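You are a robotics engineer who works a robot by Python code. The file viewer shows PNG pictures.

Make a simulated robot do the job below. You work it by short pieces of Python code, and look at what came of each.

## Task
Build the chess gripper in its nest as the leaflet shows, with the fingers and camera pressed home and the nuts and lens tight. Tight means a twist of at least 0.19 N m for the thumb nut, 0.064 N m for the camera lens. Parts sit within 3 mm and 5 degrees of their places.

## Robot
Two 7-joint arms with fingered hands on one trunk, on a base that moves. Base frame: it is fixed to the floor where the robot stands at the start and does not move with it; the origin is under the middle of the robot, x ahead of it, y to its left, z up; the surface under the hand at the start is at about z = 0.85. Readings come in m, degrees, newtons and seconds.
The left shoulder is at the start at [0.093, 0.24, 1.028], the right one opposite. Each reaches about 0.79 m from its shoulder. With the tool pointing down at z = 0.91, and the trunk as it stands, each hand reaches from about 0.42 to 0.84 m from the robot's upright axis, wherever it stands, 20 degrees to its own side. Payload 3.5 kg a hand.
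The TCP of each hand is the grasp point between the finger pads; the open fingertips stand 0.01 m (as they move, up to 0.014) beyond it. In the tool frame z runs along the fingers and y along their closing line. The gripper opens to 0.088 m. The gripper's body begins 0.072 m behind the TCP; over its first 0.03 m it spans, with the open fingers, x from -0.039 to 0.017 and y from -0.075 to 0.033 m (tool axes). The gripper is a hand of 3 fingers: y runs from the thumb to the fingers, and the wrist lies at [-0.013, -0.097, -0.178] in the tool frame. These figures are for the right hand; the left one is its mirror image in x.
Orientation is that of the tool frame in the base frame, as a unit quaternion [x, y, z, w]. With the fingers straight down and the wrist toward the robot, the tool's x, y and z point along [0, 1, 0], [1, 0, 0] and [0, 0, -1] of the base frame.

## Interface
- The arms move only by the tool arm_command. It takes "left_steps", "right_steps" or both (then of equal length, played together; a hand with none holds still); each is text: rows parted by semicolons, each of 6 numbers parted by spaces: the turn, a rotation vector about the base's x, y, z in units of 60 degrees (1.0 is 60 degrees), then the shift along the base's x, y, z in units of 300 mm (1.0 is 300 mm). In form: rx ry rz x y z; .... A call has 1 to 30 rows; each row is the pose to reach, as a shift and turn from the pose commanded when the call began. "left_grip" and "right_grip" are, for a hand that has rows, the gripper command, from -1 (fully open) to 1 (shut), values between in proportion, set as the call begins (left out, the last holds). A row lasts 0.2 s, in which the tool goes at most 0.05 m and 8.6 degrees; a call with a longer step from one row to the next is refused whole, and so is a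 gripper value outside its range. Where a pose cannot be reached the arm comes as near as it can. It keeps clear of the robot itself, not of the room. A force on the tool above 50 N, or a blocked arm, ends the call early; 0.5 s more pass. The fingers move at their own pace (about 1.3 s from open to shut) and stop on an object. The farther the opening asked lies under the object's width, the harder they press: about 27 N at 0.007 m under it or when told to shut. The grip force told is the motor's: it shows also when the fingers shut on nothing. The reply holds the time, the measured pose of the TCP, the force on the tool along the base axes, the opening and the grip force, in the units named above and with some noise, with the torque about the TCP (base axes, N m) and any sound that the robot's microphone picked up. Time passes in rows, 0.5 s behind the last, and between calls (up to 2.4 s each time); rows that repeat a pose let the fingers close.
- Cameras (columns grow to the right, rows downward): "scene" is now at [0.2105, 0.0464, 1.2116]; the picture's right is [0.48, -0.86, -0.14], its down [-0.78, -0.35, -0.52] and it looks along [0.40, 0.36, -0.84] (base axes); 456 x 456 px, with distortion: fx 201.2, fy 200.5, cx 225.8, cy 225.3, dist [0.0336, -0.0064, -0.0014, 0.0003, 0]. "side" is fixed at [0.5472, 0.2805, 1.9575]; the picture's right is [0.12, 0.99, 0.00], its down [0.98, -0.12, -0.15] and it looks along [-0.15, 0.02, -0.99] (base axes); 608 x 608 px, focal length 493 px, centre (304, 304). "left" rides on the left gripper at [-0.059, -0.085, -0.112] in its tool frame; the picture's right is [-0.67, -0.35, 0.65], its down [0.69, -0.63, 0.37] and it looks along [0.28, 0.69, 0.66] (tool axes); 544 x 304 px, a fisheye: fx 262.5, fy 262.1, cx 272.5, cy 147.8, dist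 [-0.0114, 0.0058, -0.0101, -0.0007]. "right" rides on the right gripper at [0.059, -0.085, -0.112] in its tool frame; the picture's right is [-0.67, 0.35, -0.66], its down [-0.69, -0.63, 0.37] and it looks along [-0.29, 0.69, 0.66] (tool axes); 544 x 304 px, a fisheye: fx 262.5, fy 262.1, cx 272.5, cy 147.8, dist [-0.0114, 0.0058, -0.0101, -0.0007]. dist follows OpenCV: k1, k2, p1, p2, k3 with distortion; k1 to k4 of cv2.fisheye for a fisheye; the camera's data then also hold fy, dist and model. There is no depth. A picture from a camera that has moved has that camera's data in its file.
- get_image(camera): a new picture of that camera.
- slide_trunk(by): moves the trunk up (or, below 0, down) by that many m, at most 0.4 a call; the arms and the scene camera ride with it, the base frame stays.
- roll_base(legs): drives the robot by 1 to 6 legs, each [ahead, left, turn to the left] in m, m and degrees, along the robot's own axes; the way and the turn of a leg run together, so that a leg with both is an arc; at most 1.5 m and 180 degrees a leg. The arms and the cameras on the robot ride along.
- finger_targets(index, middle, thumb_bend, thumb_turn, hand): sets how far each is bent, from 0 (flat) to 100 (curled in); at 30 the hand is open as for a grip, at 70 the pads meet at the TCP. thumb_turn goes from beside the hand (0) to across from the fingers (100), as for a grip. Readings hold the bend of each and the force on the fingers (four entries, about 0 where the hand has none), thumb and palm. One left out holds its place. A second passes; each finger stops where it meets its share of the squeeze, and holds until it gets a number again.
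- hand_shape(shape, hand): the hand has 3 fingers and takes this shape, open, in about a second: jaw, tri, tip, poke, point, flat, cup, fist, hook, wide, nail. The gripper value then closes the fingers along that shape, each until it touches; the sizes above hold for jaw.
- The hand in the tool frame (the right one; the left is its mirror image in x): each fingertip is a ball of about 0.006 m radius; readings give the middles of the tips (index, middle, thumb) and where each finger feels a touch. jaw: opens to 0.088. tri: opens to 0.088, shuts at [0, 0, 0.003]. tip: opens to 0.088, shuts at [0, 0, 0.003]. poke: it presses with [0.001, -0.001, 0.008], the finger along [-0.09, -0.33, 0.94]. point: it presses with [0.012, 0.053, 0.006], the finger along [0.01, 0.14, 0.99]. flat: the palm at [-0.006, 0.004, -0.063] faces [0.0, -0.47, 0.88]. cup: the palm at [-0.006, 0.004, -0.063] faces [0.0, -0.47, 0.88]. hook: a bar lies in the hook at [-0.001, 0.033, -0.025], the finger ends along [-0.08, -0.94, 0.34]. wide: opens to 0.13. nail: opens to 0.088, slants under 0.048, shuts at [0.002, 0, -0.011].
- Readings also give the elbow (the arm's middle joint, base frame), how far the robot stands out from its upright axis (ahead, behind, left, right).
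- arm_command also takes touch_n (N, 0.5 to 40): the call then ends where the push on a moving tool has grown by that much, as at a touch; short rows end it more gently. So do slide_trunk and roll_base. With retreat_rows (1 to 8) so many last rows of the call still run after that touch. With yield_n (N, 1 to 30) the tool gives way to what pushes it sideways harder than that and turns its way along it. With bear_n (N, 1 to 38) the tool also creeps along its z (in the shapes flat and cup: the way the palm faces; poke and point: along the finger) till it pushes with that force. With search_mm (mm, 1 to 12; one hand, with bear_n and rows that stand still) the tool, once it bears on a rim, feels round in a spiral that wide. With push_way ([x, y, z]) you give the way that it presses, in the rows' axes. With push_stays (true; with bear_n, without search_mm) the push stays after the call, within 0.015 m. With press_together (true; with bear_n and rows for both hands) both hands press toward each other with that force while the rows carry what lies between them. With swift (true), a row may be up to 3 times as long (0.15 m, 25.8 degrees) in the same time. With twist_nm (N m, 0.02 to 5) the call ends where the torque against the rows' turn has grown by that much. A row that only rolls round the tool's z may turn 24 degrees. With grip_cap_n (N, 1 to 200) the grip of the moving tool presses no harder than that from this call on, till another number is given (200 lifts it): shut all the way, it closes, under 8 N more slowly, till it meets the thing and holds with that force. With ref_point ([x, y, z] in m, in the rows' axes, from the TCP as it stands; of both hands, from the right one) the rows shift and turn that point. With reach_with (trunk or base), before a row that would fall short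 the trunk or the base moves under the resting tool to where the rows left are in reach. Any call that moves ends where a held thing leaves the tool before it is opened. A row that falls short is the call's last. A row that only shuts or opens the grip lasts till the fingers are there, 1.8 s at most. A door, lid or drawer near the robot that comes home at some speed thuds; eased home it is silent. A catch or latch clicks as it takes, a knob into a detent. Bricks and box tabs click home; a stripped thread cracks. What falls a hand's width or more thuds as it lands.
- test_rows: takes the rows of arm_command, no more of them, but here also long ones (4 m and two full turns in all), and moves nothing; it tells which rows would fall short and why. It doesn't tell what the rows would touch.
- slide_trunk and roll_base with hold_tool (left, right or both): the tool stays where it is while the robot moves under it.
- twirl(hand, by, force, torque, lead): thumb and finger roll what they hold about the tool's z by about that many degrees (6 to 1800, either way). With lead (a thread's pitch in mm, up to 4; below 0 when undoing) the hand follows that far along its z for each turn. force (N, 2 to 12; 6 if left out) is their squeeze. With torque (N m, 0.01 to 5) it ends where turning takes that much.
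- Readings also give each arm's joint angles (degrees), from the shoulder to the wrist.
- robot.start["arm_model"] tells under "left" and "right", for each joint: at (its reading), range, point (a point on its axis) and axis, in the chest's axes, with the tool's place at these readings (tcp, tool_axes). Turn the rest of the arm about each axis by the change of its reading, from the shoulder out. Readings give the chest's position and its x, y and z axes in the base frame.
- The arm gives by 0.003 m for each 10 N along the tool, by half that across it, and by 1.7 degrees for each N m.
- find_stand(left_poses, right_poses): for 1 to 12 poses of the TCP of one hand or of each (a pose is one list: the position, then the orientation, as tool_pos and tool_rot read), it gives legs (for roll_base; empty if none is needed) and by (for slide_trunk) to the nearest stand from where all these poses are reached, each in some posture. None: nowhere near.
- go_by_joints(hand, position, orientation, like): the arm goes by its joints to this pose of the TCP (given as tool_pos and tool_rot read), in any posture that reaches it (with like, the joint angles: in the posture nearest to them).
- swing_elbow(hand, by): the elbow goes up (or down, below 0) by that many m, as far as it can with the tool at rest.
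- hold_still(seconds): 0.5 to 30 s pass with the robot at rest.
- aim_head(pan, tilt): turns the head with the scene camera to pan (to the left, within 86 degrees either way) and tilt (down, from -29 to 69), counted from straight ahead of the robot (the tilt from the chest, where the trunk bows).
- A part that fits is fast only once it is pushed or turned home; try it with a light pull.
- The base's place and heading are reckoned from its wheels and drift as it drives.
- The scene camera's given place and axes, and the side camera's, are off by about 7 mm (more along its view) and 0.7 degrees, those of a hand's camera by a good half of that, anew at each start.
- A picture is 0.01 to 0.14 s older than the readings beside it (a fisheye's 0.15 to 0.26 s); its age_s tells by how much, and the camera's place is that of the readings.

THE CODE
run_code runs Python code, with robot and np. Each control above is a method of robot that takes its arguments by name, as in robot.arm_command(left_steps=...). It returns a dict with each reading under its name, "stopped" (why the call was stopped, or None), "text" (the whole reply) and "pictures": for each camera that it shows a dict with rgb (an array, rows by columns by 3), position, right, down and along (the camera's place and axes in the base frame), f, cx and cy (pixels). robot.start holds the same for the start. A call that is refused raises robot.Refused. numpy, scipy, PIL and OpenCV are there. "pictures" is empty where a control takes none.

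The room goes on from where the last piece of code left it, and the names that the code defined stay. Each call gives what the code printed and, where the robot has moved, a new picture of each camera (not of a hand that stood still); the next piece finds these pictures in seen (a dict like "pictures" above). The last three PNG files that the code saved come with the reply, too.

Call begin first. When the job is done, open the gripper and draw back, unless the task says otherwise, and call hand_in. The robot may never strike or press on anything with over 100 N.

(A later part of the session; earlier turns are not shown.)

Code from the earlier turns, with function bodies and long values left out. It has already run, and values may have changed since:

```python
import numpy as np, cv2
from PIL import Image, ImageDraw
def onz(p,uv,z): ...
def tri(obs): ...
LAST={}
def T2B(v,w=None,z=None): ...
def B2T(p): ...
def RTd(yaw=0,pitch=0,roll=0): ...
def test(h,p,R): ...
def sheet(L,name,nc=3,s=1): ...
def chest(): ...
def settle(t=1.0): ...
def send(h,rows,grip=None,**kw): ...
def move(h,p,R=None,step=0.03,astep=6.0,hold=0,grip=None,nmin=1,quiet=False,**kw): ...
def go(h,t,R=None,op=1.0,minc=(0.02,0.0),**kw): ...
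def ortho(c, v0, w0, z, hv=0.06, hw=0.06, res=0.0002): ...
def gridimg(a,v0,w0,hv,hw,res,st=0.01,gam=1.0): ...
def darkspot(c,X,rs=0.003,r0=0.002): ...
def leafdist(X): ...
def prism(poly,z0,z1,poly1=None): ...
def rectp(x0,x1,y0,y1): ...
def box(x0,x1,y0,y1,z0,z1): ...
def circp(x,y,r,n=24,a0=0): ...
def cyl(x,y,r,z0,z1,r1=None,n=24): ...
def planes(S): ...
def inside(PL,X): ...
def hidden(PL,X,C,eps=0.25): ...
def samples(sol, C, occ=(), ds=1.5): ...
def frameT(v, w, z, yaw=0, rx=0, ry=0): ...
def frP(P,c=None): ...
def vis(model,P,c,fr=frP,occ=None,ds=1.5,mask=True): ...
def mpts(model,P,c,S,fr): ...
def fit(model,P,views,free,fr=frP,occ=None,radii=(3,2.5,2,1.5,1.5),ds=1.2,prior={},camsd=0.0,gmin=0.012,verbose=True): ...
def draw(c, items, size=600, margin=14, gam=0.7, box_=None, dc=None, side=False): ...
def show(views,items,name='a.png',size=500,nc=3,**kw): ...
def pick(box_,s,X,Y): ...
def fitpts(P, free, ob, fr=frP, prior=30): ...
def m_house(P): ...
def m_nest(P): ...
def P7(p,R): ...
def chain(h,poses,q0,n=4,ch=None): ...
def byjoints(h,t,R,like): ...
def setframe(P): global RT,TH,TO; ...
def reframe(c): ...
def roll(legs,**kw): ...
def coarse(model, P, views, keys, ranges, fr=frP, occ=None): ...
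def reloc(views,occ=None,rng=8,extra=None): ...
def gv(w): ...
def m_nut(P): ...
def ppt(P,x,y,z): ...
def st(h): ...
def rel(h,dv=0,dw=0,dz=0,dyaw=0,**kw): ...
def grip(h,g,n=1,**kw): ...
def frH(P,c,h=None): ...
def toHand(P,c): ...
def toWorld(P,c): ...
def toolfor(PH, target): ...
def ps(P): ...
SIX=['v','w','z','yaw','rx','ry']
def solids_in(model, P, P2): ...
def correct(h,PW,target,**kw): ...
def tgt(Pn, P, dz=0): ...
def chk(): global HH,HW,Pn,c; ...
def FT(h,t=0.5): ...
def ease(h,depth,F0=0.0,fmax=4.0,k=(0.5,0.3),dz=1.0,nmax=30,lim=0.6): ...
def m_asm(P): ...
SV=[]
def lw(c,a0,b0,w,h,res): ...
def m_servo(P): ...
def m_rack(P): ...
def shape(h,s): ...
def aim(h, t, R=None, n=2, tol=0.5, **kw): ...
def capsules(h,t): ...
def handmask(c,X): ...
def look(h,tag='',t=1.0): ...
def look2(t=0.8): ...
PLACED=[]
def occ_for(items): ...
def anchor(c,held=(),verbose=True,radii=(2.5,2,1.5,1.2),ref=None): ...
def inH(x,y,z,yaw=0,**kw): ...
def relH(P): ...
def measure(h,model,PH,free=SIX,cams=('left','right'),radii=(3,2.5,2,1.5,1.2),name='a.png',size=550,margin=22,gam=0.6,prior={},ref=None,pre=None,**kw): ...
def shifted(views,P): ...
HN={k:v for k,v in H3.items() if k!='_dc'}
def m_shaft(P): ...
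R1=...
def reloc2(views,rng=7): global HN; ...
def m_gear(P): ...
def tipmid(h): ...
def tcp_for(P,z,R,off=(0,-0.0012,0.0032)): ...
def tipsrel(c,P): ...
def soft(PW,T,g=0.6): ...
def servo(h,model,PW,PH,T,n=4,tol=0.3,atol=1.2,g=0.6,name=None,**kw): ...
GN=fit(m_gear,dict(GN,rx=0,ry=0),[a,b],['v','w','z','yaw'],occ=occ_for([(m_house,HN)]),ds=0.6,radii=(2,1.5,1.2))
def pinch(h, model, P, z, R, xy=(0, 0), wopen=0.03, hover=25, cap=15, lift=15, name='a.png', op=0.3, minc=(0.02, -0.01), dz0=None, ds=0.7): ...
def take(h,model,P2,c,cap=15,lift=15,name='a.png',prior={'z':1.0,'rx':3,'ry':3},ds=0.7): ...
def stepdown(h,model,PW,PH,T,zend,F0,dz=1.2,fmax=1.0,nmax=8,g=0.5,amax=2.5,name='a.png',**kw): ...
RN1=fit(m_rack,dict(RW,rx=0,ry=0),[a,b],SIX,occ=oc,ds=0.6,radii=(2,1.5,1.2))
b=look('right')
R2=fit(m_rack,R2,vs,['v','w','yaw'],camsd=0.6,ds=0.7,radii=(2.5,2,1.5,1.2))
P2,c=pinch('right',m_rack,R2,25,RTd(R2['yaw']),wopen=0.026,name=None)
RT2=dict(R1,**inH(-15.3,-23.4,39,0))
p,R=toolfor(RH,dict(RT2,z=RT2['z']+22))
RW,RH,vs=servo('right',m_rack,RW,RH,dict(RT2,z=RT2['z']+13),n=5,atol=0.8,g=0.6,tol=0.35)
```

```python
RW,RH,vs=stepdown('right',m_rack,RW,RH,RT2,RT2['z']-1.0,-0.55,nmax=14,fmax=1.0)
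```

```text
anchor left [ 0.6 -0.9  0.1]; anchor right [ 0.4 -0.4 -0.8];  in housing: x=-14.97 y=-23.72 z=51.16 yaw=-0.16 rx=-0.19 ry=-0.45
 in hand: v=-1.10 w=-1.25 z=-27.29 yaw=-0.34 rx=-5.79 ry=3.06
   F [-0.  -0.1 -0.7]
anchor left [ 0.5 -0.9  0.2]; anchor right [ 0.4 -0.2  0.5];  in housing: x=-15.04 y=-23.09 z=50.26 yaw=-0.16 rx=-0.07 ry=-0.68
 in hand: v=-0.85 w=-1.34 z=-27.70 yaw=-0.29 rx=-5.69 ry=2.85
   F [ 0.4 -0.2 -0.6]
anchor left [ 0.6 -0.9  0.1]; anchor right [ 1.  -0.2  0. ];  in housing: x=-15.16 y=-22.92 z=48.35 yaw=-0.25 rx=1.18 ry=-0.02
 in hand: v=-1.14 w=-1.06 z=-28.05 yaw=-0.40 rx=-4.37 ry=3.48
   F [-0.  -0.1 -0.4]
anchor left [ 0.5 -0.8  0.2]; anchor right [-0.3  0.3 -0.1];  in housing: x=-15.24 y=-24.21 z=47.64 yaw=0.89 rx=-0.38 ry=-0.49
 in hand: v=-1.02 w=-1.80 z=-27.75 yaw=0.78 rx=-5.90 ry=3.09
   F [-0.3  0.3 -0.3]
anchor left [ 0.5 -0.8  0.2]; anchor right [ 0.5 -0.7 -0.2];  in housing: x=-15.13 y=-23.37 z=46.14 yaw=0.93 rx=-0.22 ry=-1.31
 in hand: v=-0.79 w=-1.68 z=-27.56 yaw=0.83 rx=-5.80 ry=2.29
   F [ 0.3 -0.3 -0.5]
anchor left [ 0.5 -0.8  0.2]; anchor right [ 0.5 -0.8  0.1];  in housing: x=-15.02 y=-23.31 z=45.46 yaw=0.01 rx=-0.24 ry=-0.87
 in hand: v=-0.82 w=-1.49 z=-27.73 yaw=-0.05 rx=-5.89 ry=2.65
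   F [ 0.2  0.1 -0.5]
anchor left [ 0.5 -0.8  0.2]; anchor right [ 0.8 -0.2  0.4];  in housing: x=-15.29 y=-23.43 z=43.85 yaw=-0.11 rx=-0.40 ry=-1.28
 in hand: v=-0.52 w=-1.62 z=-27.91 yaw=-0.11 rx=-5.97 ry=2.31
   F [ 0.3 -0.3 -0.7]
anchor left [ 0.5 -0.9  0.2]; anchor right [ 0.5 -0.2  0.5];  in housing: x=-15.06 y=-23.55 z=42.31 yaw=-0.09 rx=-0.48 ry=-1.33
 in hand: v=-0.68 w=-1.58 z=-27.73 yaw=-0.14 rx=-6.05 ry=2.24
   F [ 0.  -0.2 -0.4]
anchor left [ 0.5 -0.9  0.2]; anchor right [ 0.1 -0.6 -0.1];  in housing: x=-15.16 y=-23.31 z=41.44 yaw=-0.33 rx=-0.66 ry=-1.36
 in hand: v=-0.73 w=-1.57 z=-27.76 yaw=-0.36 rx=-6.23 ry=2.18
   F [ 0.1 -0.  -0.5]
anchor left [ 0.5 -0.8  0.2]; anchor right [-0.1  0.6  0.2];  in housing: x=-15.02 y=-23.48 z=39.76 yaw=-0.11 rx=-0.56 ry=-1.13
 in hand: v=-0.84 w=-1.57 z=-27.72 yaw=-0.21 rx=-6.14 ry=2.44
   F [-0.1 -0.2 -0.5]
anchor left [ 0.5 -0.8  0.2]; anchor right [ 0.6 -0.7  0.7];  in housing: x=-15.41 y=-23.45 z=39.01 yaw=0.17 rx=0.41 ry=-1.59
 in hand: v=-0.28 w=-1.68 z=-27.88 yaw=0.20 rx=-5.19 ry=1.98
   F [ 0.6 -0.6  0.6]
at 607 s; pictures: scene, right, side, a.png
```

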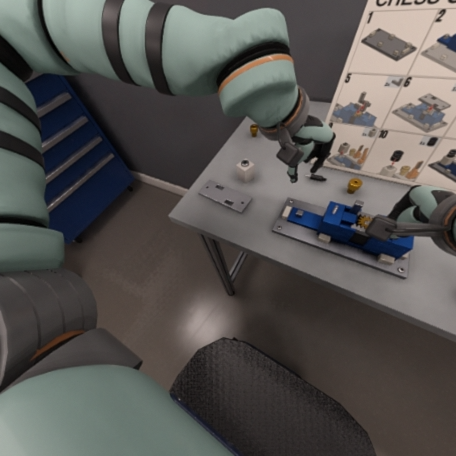

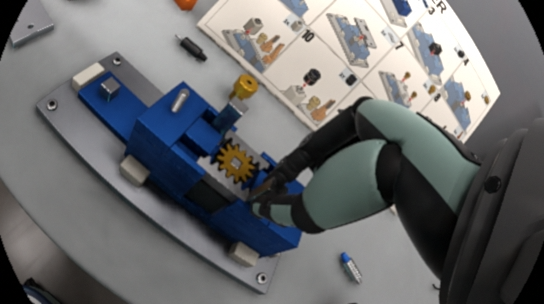

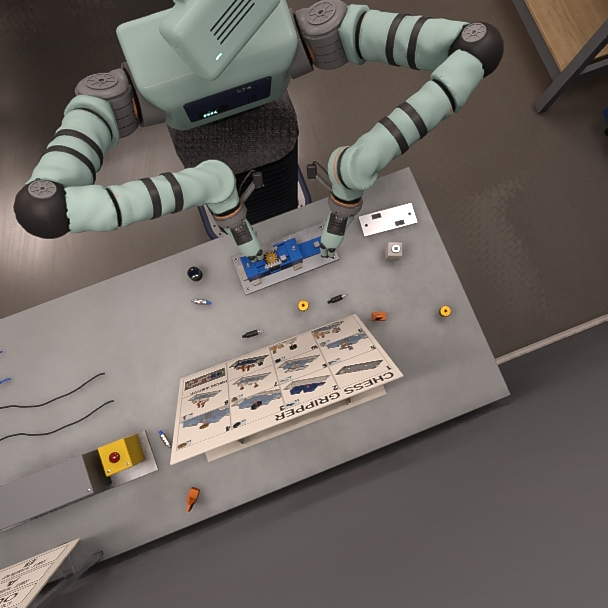

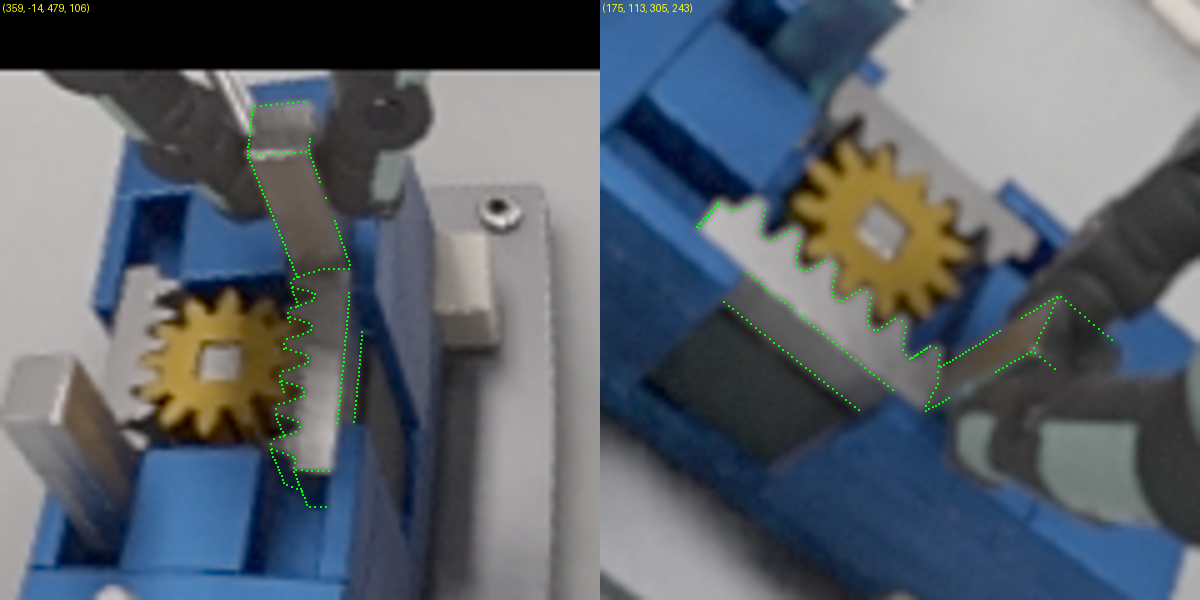

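```python
grip('right',gv(0.024))
rel('right',dz=40,step=0.004,touch_n=3,quiet=False)
go('right',(0.07,-0.10,0.97),RTd(0),op=0.3); b=anchor(look('right')); a=anchor(look('left',t=0))
oc=occ_for([(m_house,HN)]+PLACED)
RN2=fit(m_rack,dict(RW,rx=0,ry=0),[a,b],SIX,occ=oc,ds=0.6,radii=(2,1.5,1.2)); print(relH(RN2)); RN2.pop('_dc')
Q=fit(m_rack,RN1,[a,b],SIX,occ=occ_for([(m_house,HN),(m_gear,GN),(m_rack,RN2)]),ds=0.6,radii=(2,1.5,1.2)); print(relH(Q)); Q.pop('_dc'); RN1.update(Q)
PLACED.append((m_rack,RN2))
Image.fromarray(ortho(b,0,-0.032,0.907,0.035,0.07,0.00014)).save('a.png')
go('right',(0.04,-0.17,0.965),RTd(30),op=0.3)
CV=[]
for t,y in [((0.0,0.22,0.95),0),((0.03,0.31,0.93),0),((0.0,0.36,0.94),-10)]:
    try: go('left',t,RTd(y),op=0.3)
    except RuntimeError as e: print(t,str(e)[:200]); continue
    CV.append(look('left','cover')); print(LAST['left_joint angles'])
sheet(CV,'b.png',3)
```

```text
right T [-16.9 -57.1 925.7] F [-0.1  0.2  0.1] M [ 0.02 -0.01  0.  ] w 0.0221 gf 0.0 ff [0.1, 0.0, 0.0, 0.0, 0.0, 0.0] tips [[0.0, 17.8, 4.3], [-6.7, -2.8, -40.0], [0.6, -19.1, 3.6]]
right T [-0.0157 -0.0564  0.9667] err mm [0.5 0.5 1.2] ang 0.2 F [-0.4 -0.1  0.1] w 0.0221 stop: None
anchor right [ 0.7 -0.8  0.4]; anchor left [ 0.5 -0.9  0.3]; fit n 939 med px 0.20 inl 0.89 v=-15.49(0.11) w=-55.17(0.06) z=897.45(0.11) yaw=-0.38(0.16) rx=0.18(0.18) ry=0.68(0.23)
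x=-15.60 y=-23.40 z=39.17 yaw=-0.03 rx=0.18 ry=0.68
fit n 1103 med px 0.20 inl 0.84 v=16.12(0.10) w=-8.81(0.05) z=897.26(0.11) yaw=178.28(0.17) rx=0.37(0.15) ry=1.00(0.23)
x=15.72 y=23.16 z=38.98 yaw=178.63 rx=0.37 ry=1.00
[125.7, 92.4, -99.1, 139.3, -132.1, 80.6, -122.5]
[118.4, 104.2, -101.1, 130.7, -127.4, 67.4, -137.7]
[124.7, 118.5, -106.8, 129.7, -112.2, 61.3, -165.0]
at 624 s; pictures: scene, right, left, side, a.png, b.png
```

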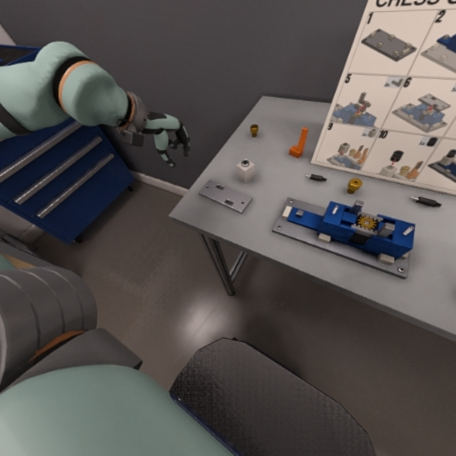

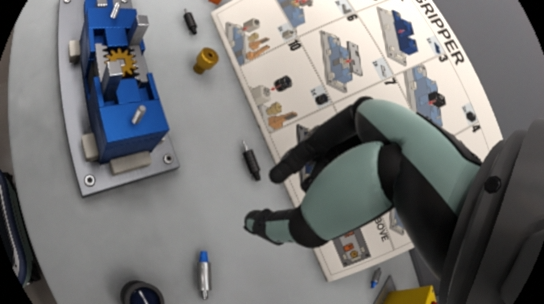

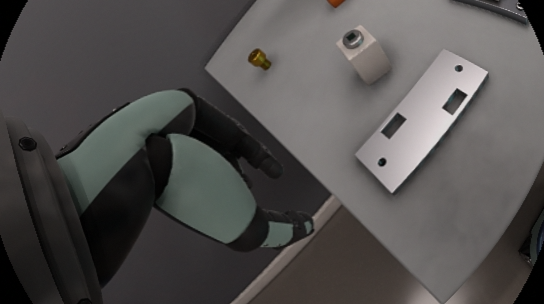

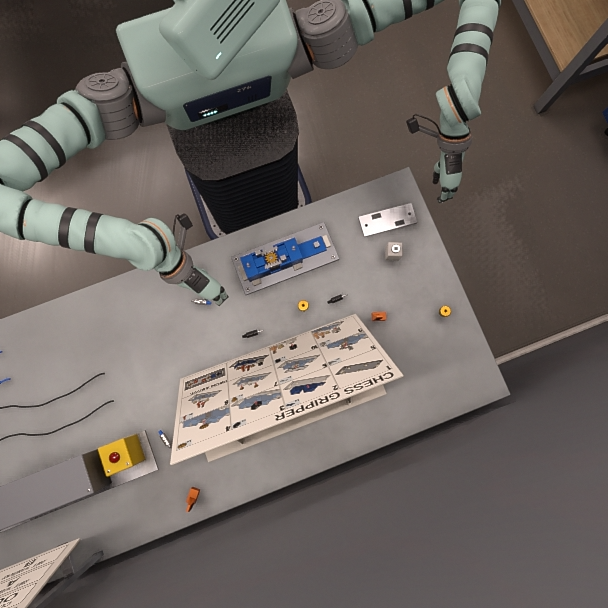

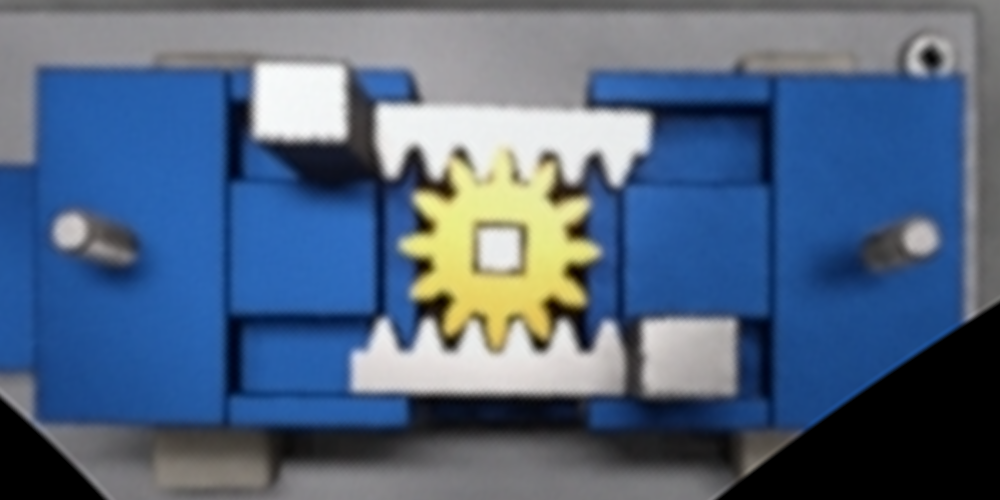

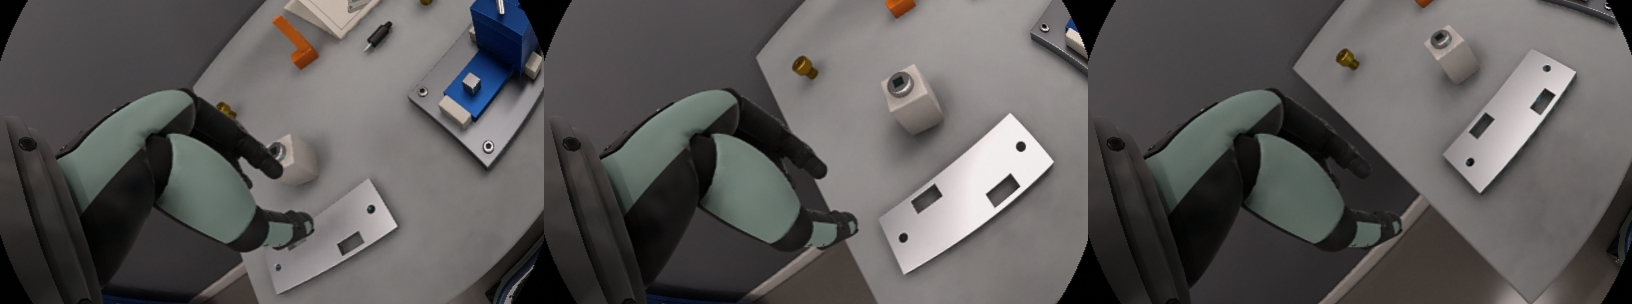

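```python
def ringsolids(cx,cy,r,hx,hy0,hy1,z0,z1,n=16):
    S=[]
    def hit(a):
        d=np.array([np.cos(a),np.sin(a)]); t=min(hx/max(abs(d[0]),1e-9),((hy1-cy) if d[1]>0 else (cy-hy0))/max(abs(d[1]),1e-9)); return np.array([cx,cy])+d*t
    for k in range(n):
        a0,a1=2*np.pi*k/n,2*np.pi*(k+1)/n; u=lambda a:np.array([cx+r*np.cos(a),cy+r*np.sin(a)])
        S.append(prism([u(a0),hit(a0),hit(a1),u(a1)],z0,z1))
    return S
def m_cover(P):
    W,L,H=P['W'],P['L'],P['H']; S=[]; q=6.0
    for s in(1,-1):
        B=lambda x0,x1,y0,y1:box(s*x0,s*x1,s*y0,s*y1,0,H)
        S+=[B(-W,W,0,P['y0']),B(-W,P['x0'],P['y0'],P['y1']),B(P['x1'],W,P['y0'],P['y1']),B(-W,W,P['y1'],P['S']-q),B(-W,W,P['S']+q,L),B(-W,-q,P['S']-q,P['S']+q),B(q,W,P['S']-q,P['S']+q)]
        S+=ringsolids(0,s*P['S'],P['r'],q,s*P['S']-q,s*P['S']+q,0,H)
    return S
c=CV[1]
K=[B2T(onz(c,np.array(uv,float),0.855))*1000 for uv in[(466,113),(509,161),(360,274),(335,218),(476,146),(359,237)]]; print(np.round(K,1))
ce=np.mean(K[:4],0); d=K[5]-K[4]
CP=dict(v=ce[0],w=ce[1],z=850,yaw=np.degrees(np.arctan2(-d[0],d[1])),W=25,L=65,H=5,S=53.2,r=3.3,x0=9,x1=21,y0=13,y1=35)
CP=fit(m_cover,CP,CV,['v','w','yaw','W','L','H','S','r','x0','x1','y0','y1'],camsd=0.4,radii=(3,2.5,2,1.5,1.2),ds=1.0)
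show(CV,[(m_cover,CP)],size=550,margin=5,gam=1.0)
def m_cam(P): return [box(-P['A'],P['A'],-P['B'],P['B'],0,P['H']),cyl(0,0,P['R'],P['H'],P['TH'])]
X,e=tri([(CV[1],np.array([356,82.5])),(CV[2],np.array([352.5,38.])),(CV[0],np.array([277,152.]))]); t=B2T(X)*1000; print(t,e)
KP=dict(v=t[0],w=t[1],z=850,yaw=-20,A=17,B=17,H=t[2]-850-6,R=8,TH=t[2]-850)
KP=coarse(m_cam,KP,CV,['yaw','H'],[np.arange(-45,45,3),np.arange(-4,4.1,2)])
KP=fit(m_cam,KP,CV,['v','w','yaw','A','B','H','R','TH'],camsd=0.4,radii=(3,2.5,2,1.5,1.2),ds=1.0)
show(CV,[(m_cam,KP)],'b.png',size=400,margin=6,gam=1.0,side=True)
```

```text
[[ 18.1 190.2 855. ]
 [-30.  194.9 855. ]
 [-17.3 324.  855. ]
 [ 31.5 318.1 855. ]
 [ -4.3 204.2 855. ]
 [  6.5 310.  855. ]]
fit n 2216 med px 0.07 inl 0.99 v=3.30(0.25) w=256.97(0.23) yaw=-5.92(0.02) W=25.53(0.04) L=66.78(0.09) H=0.17(0.10) S=54.70(0.10) r=3.69(0.06) x0=9.50(0.05) x1=21.39(0.06) y0=13.21(0.07) y1=36.31(0.07)
 cam shifts [[-0.2, -2.1, -0.5], [1.1, -0.2, -0.3], [-1.0, 2.2, -1.2]]
[ 80.5925 234.5917 895.04  ] [array([ 0.1, -0.6]), array([0.8, 0.8]), array([-0.8, -0.4])]
fit n 906 med px 0.21 inl 0.85 v=80.16(0.32) w=235.24(0.24) yaw=-23.13(0.20) A=15.89(0.09) B=15.51(0.06) H=41.27(0.17) R=9.62(0.08) TH=47.55(0.19)
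 cam shifts [[-0.2, -0.0, -0.1], [0.7, -0.4, 0.4], [-0.5, 0.4, -0.6]]
at 624 s; pictures: a.png, b.png
```

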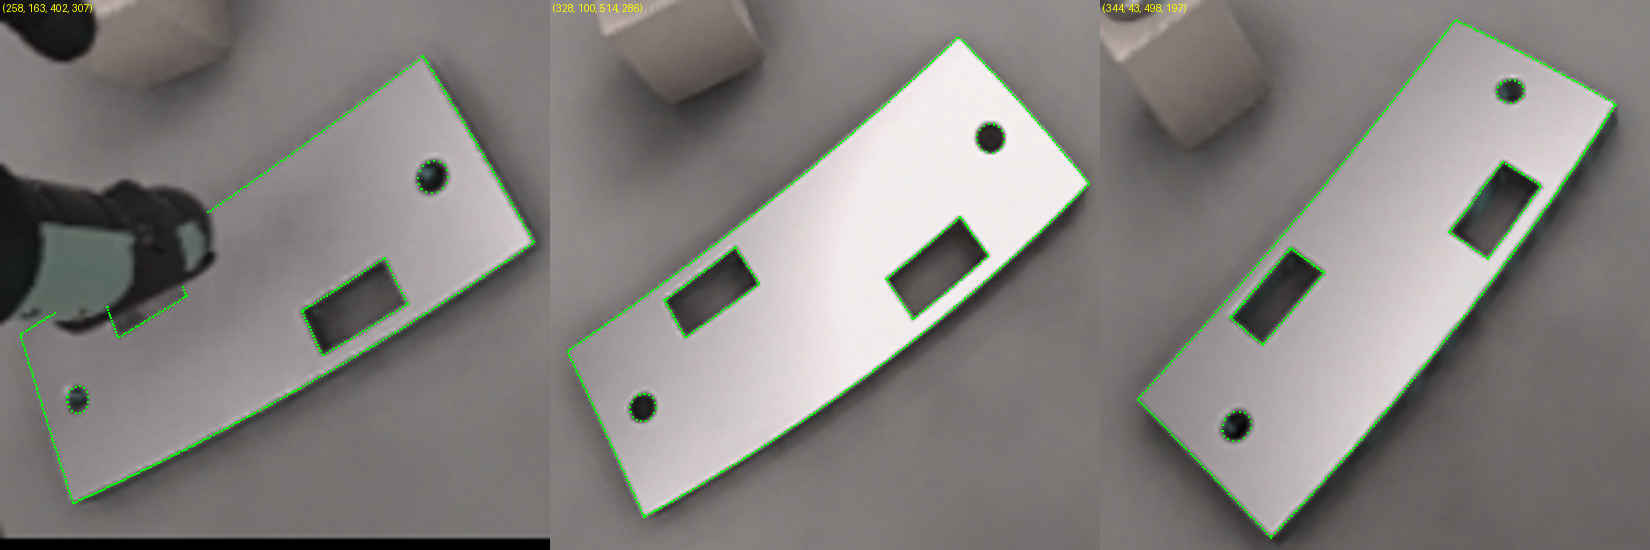

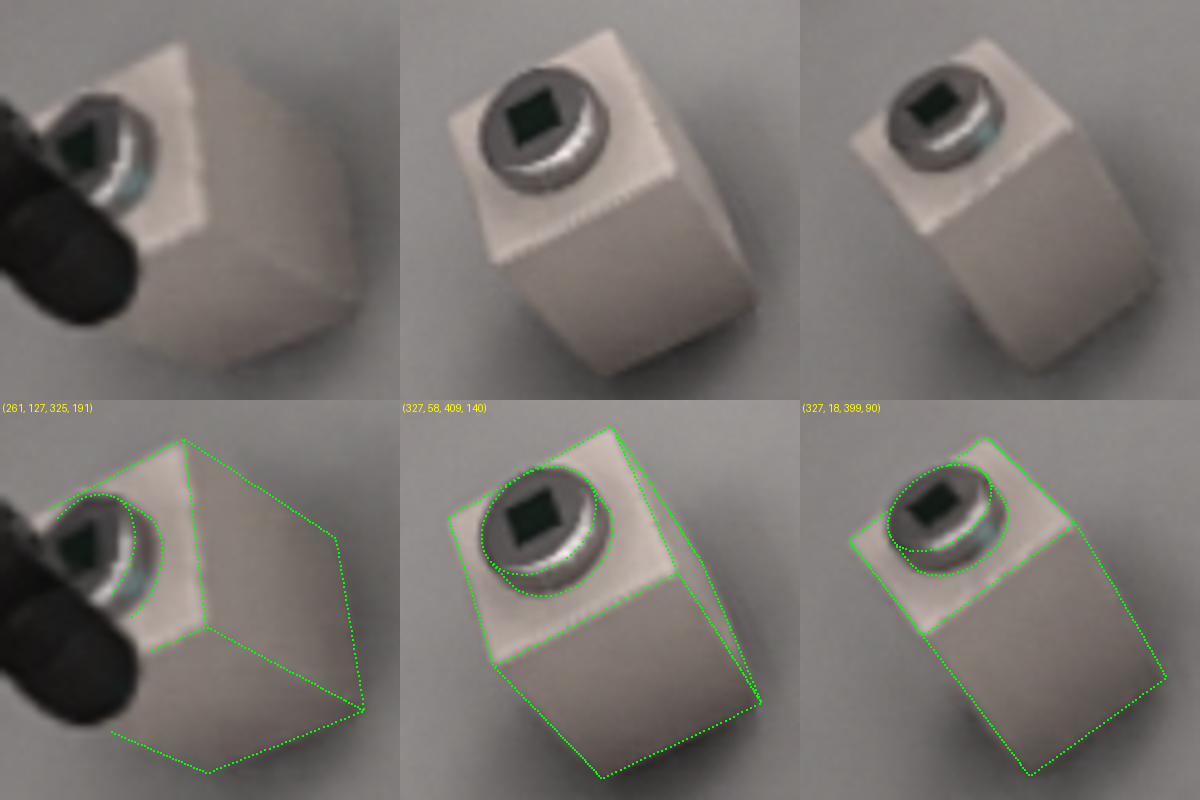

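```python
CT=dict(CP,z=855,H=0.01,v=1.5,w=257,W=24.9,L=65,S=53.2,r=3.6,x0=9.25,x1=20.8,y0=12.9,y1=35.3); CT.pop('_dc')
CT=fit(m_cover,CT,CV,['v','w','z','yaw','W','L','S','r','x0','x1','y0','y1'],camsd=0.3,radii=(2,1.5,1.2),ds=1.0); CT.pop('_dc'); KP.pop('_dc',None)
for z in(0.86,0.90): print(test('left',T2B(CT['v']*1e-3,CT['w']*1e-3,z),RTd(CT['yaw']))[:250])
```

```text
fit n 2632 med px 0.08 inl 0.93 v=1.11(0.26) w=256.72(0.18) z=856.25(0.52) yaw=-5.91(0.02) W=24.83(0.07) L=64.94(0.17) S=53.13(0.15) r=3.57(0.06) x0=9.24(0.05) x1=20.76(0.07) y0=12.86(0.06) y1=35.30(0.11)
 cam shifts [[0.0, 0.2, -0.0], [0.5, -0.4, 0.5], [-0.5, 0.2, -0.5]]
every row is in reach
left fingertips at the last pose, as now bent (base frame): [[0.23, 0.521, 0.857], [0.207, 0.525, 0.901], [0.19, 0.515, 0.858]]
every row is in reach
left fingertips at the last pose, as now bent (base frame): [[0.23, 0.521, 0.897], [0.207, 0.525, 0.941], [0.19, 0.515, 0.898]]
at 624 s; pictures: scene, side
```

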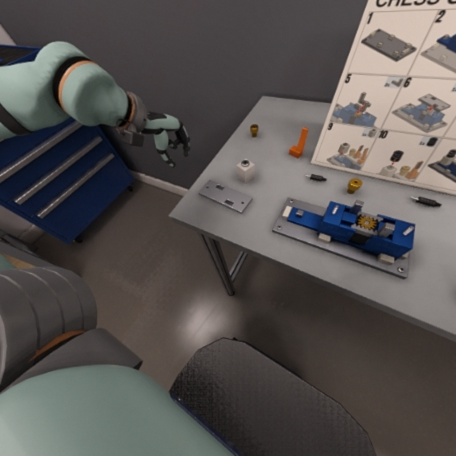

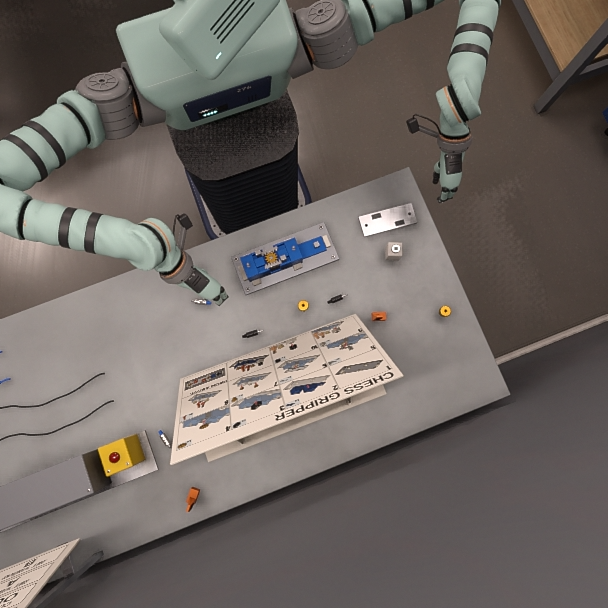

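```python
def m_ctop(P): return [S+[0,0,P['T']] for S in m_cover(dict(P,H=0.01))]
def m_cfull(P): return m_cover(dict(P,H=P['T']))
CT.update(z=850.2,T=6.0)
go('left',(0.0,0.27,0.94),RTd(-6),op=0.3)
shape('left','jaw'); grip('left',gv(0.060))
g=ppt(CT,0.5,-1.5,0); Rg=RTd(CT['yaw'])
go('left',(g[0],g[1],0.915),Rg,op=0.7,step=0.01)
go('left',(g[0],g[1],0.868),Rg,op=0.7,step=0.005,touch_n=2); c=look('left'); st('left')
C1=fit(m_ctop,CT,[c],['v','w','z','yaw'],prior={'z':0.4}); C1.pop('_dc'); print(tipsrel(c,C1))
show([c],[(m_ctop,C1)],size=700,margin=15,gam=0.8)
```

```text
left T [ -1.5 270.4 941.7] F [ 0.2  0.1 -0.2] M [ 0.02 -0.03 -0.02] w 0.0831 gf 0.0 ff [0.1, 0.0, 0.1, 0.1, 0.1, 0.1] tips [[-5.4, 49.1, 1.9], [9.1, 50.5, 4.0], [0.1, -50.5, 1.2]]
left T [ -1.5 270.4 941.7] F [-0.   0.2  0.1] M [ 0.01 -0.   -0.03] w 0.0601 gf 0.0 ff [0.1, 0.0, 0.0, 0.0, 0.0, 0.1] tips [[-4.8, 36.3, 3.2], [9.2, 36.9, 3.2], [-0.1, -36.2, 1.8]]
left T [  1.  254.2 869.1] F [0.  0.3 0. ] M [-0.    0.03  0.02] w 0.0601 gf 0.1 ff [0.1, 0.0, 0.0, 0.1, 0.0, 0.1] tips [[-4.8, 36.3, 3.2], [9.2, 36.9, 3.2], [-0.1, -36.2, 1.8]]
fit n 471 med px 0.12 inl 0.85 v=0.99(0.08) w=256.92(0.04) z=850.46(0.14) yaw=-5.88(0.04)
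[[ 37.   -7.1  15.2]
 [ 37.6   6.9  15.1]
 [-35.5  -2.4  16.6]]
at 633 s; pictures: scene, left, side, a.png
```

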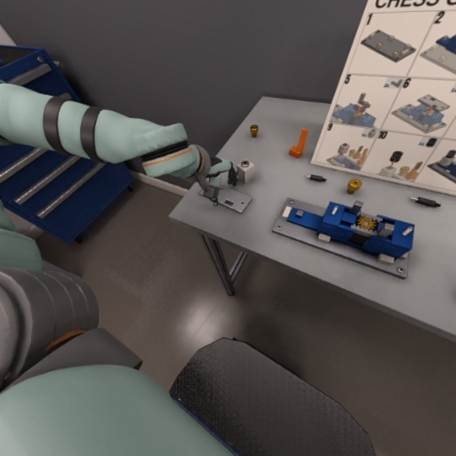

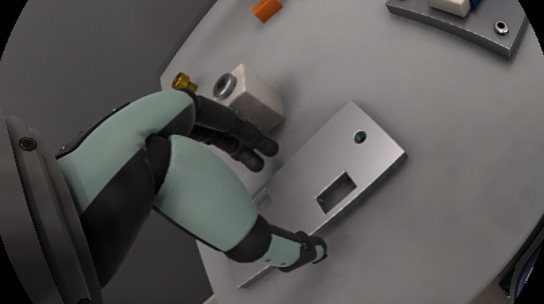

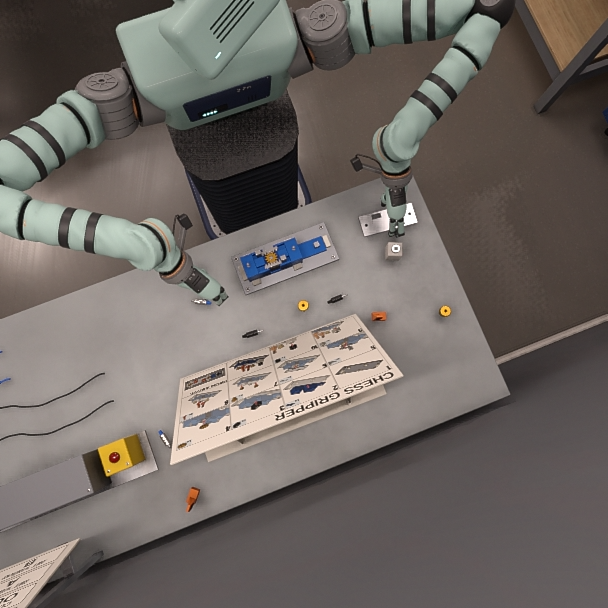

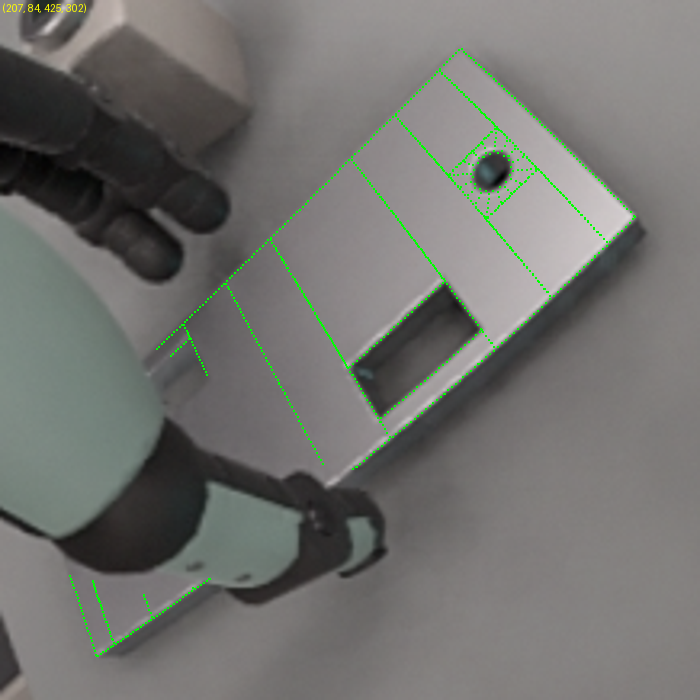

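```python
def m_ctop(P): return [S+[0,0,P['T']-0.25] for S in m_cover(dict(P,H=0.25))]
rel('left',dv=-0.5,dw=1.4,dz=-5,step=0.002)
r=rel('left',dz=-7,step=0.0005,touch_n=1.5,quiet=False); settle(0.5); st('left')
c0=look('left',t=0.5); C1=fit(m_ctop,C1,[c0],['v','w','z','yaw'],prior={'z':0.4}); C1.pop('_dc'); print(tipsrel(c0,C1))
```

```text
| stopped in row 11 (left hand): the force on the tool changed by as much as was asked; the commanded pose now lies on the row's line, as far along as the tool got
left T [-0.0001  0.2556  0.8612] err mm [-1.  -1.   5.2] ang 0.2 F [ 0.1  0.4 -0.1] w 0.0603 stop: stopped in row 11 (left hand): the force on the tool changed by as much as was asked; the commanded pose now lies on the row's line, as far along as the tool got
left T [ -0.5 256.  861. ] F [0.  0.1 0.6] M [ 0.06 -0.05 -0.03] w 0.0601 gf 0.1 ff [0.0, 0.6, 0.0, 0.0, 0.0, 0.0] tips [[-4.8, 36.3, 3.2], [8.6, 37.8, 3.0], [-0.1, -36.2, 1.8]]
fit n 398 med px 0.13 inl 0.90 v=-0.05(0.09) w=256.93(0.04) z=851.37(0.13) yaw=-5.91(0.05)
[[ 36.2  -5.7   6.3]
 [ 36.    8.    6.5]
 [-36.3  -1.    7.7]]
at 637 s; pictures: scene, left, side
```

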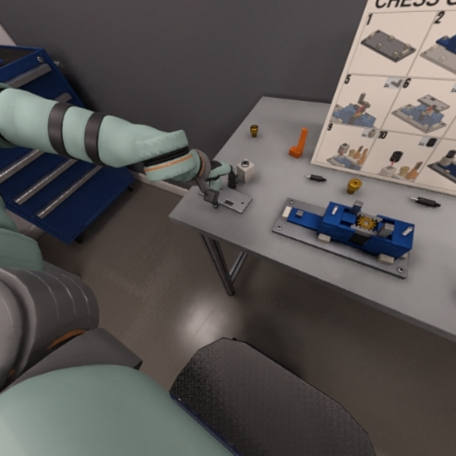

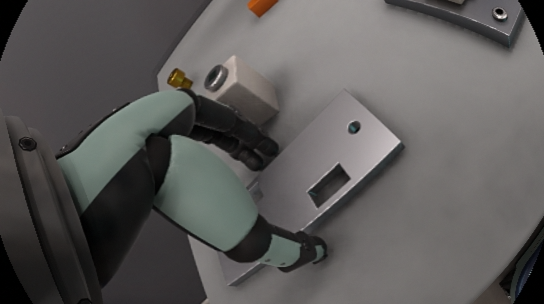

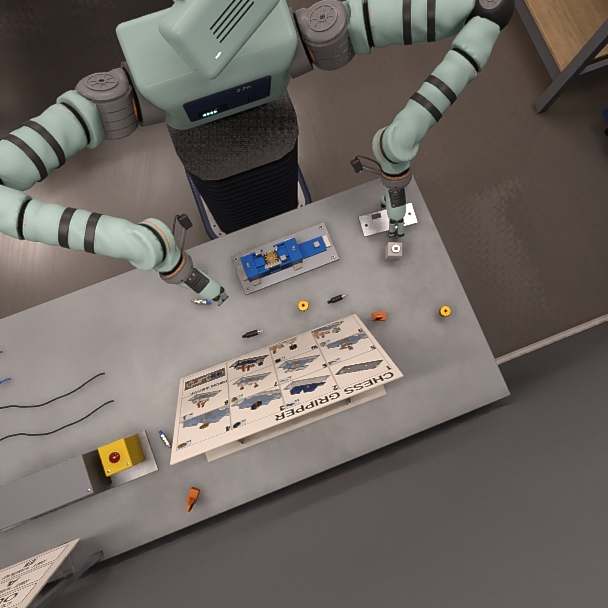

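```python
send('left',[np.zeros(6)]*6,None,bear_n=3); st('left')
send('left',[np.zeros(6)]*9,1.0,bear_n=3,grip_cap_n=12); settle(0.5); st('left'); c1=look('left',t=0.5)
rel('left',dz=10,step=0.002); c=look('left'); st('left')
Q=toHand(C1,c1); Q=coarse(m_ctop,Q,[c],['v','w','z'],[np.arange(-3,3.1,1)]*3,fr=frH)
CH_=fit(m_ctop,Q,[c],SIX,fr=frH,radii=(4,3,2.5,2,1.5,1.2)); CH_.pop('_dc'); print(ps(toWorld(CH_,c)),tipsrel(c,toWorld(CH_,c)))
show([c],[(m_ctop,CH_,frH)],size=700,margin=15,gam=0.8)
```

```text
left T [ -0.1 255.9 860.8] F [0.4 0.6 2.6] M [ 0.01 -0.15  0.03] w 0.06 gf 0.0 ff [0.0, 4.2, 0.0, 0.0, 0.2, 0.0] tips [[-4.8, 36.3, 3.2], [8.9, 36.1, 3.0], [-0.1, -36.2, 1.8]]
left T [  1.  255.6 859.3] F [0.3 0.5 4.4] M [ 0.02 -0.1   0.01] w 0.0444 gf 12.3 ff [8.0, 7.8, 0.1, 0.0, 12.4, 0.0] tips [[-5.2, 28.3, 2.9], [9.3, 28.2, 3.6], [-0.7, -28.5, 2.4]]
left T [  1.  255.3 868.8] F [ 0.  -0.2 -1.4] M [-0.01 -0.03  0.01] w 0.044 gf 11.4 ff [7.1, 4.3, 0.1, 0.0, 11.3, 0.1] tips [[-5.2, 28.3, 2.9], [9.3, 28.2, 3.6], [-0.7, -28.5, 2.4]]
fit n 371 med px 0.16 inl 0.95 v=-0.53(0.12) w=1.19(0.06) z=-9.15(0.14) yaw=0.39(0.09) rx=-1.47(0.15) ry=-0.11(0.21)
v=0.74 w=256.52 z=859.30 yaw=-5.53 rx=-1.65 ry=-0.11 [[ 28.8  -6.7   6. ]
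 [ 28.8   7.8   5.7]
 [-28.   -1.9   6.8]]
at 645 s; pictures: scene, left, side, a.png
```

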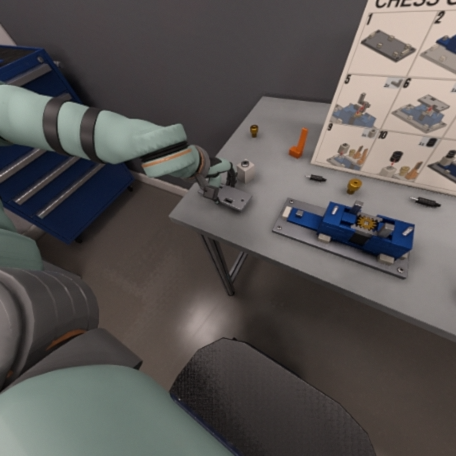

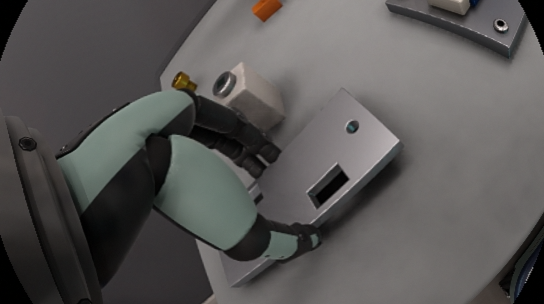

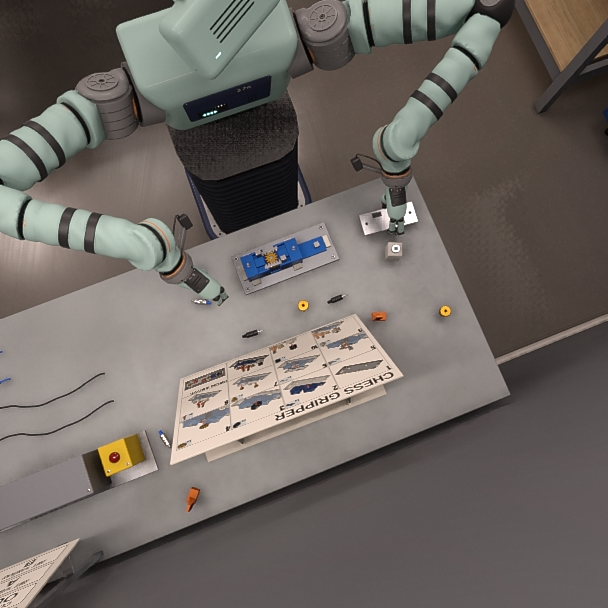

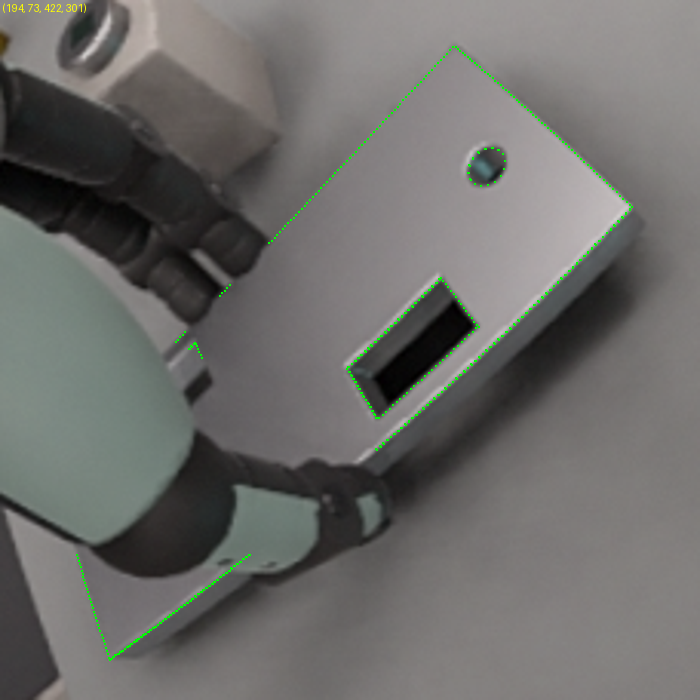

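```python
go('right',(0.045,-0.185,0.965),RTd(35),op=0.3)
rel('left',dz=45,step=0.006)
go('left',(0.01,0.22,0.965),op=0.6,step=0.01)
CTT=dict(CT,**inH(0,0,48.9,0))
p,R=toolfor(CH_,dict(CTT,z=CTT['z']+48)); go('left',B2T(p),R,op=0.6,step=0.012,astep=3)
p,R=toolfor(CH_,dict(CTT,z=CTT['z']+33)); go('left',B2T(p),R,op=0.6,step=0.005)
def measure(h,model,PH,free=SIX,cams=('left','right'),radii=(3,2.5,2,1.5,1.2),name='a.png',size=550,margin=22,gam=0.6,prior={},ref=None,pre=None,full=None,**kw):
    L={}
    for i,k in enumerate(cams): L[k]=look(k,t=0.8 if i==0 else 0)
    PW=toWorld(PH,L[h]); vs=[anchor(L[k],[(full or model,PW)],ref=ref) for k in cams]; ch=vs[list(cams).index(h)]
    PW=toWorld(PH,ch); oc=occ_for([(m_house,HN)]+PLACED)
    if pre: PW=coarse(model,PW,vs,['v','w','z'],[np.arange(-pre,pre+.1,1.0)]*3,occ=oc)
    PW=fit(model,PW,vs,list(free),occ=oc,radii=radii,prior=prior,ds=0.8,**kw); PW.pop('_dc')
    print(' in housing:',relH(PW)); PH=toHand(PW,ch); print(' in hand:',ps(PH))
    if name: show(vs,[(model,PW,frP,oc),(m_house,HN,frP,occ_for([(full or model,PW)]+PLACED))],name,size=size,margin=margin,gam=gam)
    return PW,PH,vs
CW,CH_,vs=measure('left',m_ctop,CH_,pre=2,full=m_cfull,size=750,gam=0.7); st('left')
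```

```text
anchor left [1.1 0.8 0.9]; anchor right [ 0.7  0.7 -0.5]; fit n 1032 med px 0.17 inl 0.92 v=-0.32(0.06) w=-31.46(0.04) z=938.80(0.08) yaw=-1.05(0.05) rx=1.49(0.07) ry=-0.49(0.15)
 in housing: x=-0.58 y=0.40 z=80.53 yaw=-0.70 rx=1.49 ry=-0.49
 in hand: v=-0.32 w=1.51 z=-9.40 yaw=-0.07 rx=-0.12 ry=-0.76
left T [  2.  -33.  949.2] F [ 0.2  0.2 -1.1] M [0.01 0.03 0.03] w 0.0441 gf 11.9 ff [6.6, 4.5, 0.0, 0.0, 11.2, 0.0] tips [[-5.6, 28.0, 2.7], [10.0, 28.1, 2.9], [0.4, -29.6, 2.1]]
at 657 s; pictures: scene, right, left, side, a.png
```

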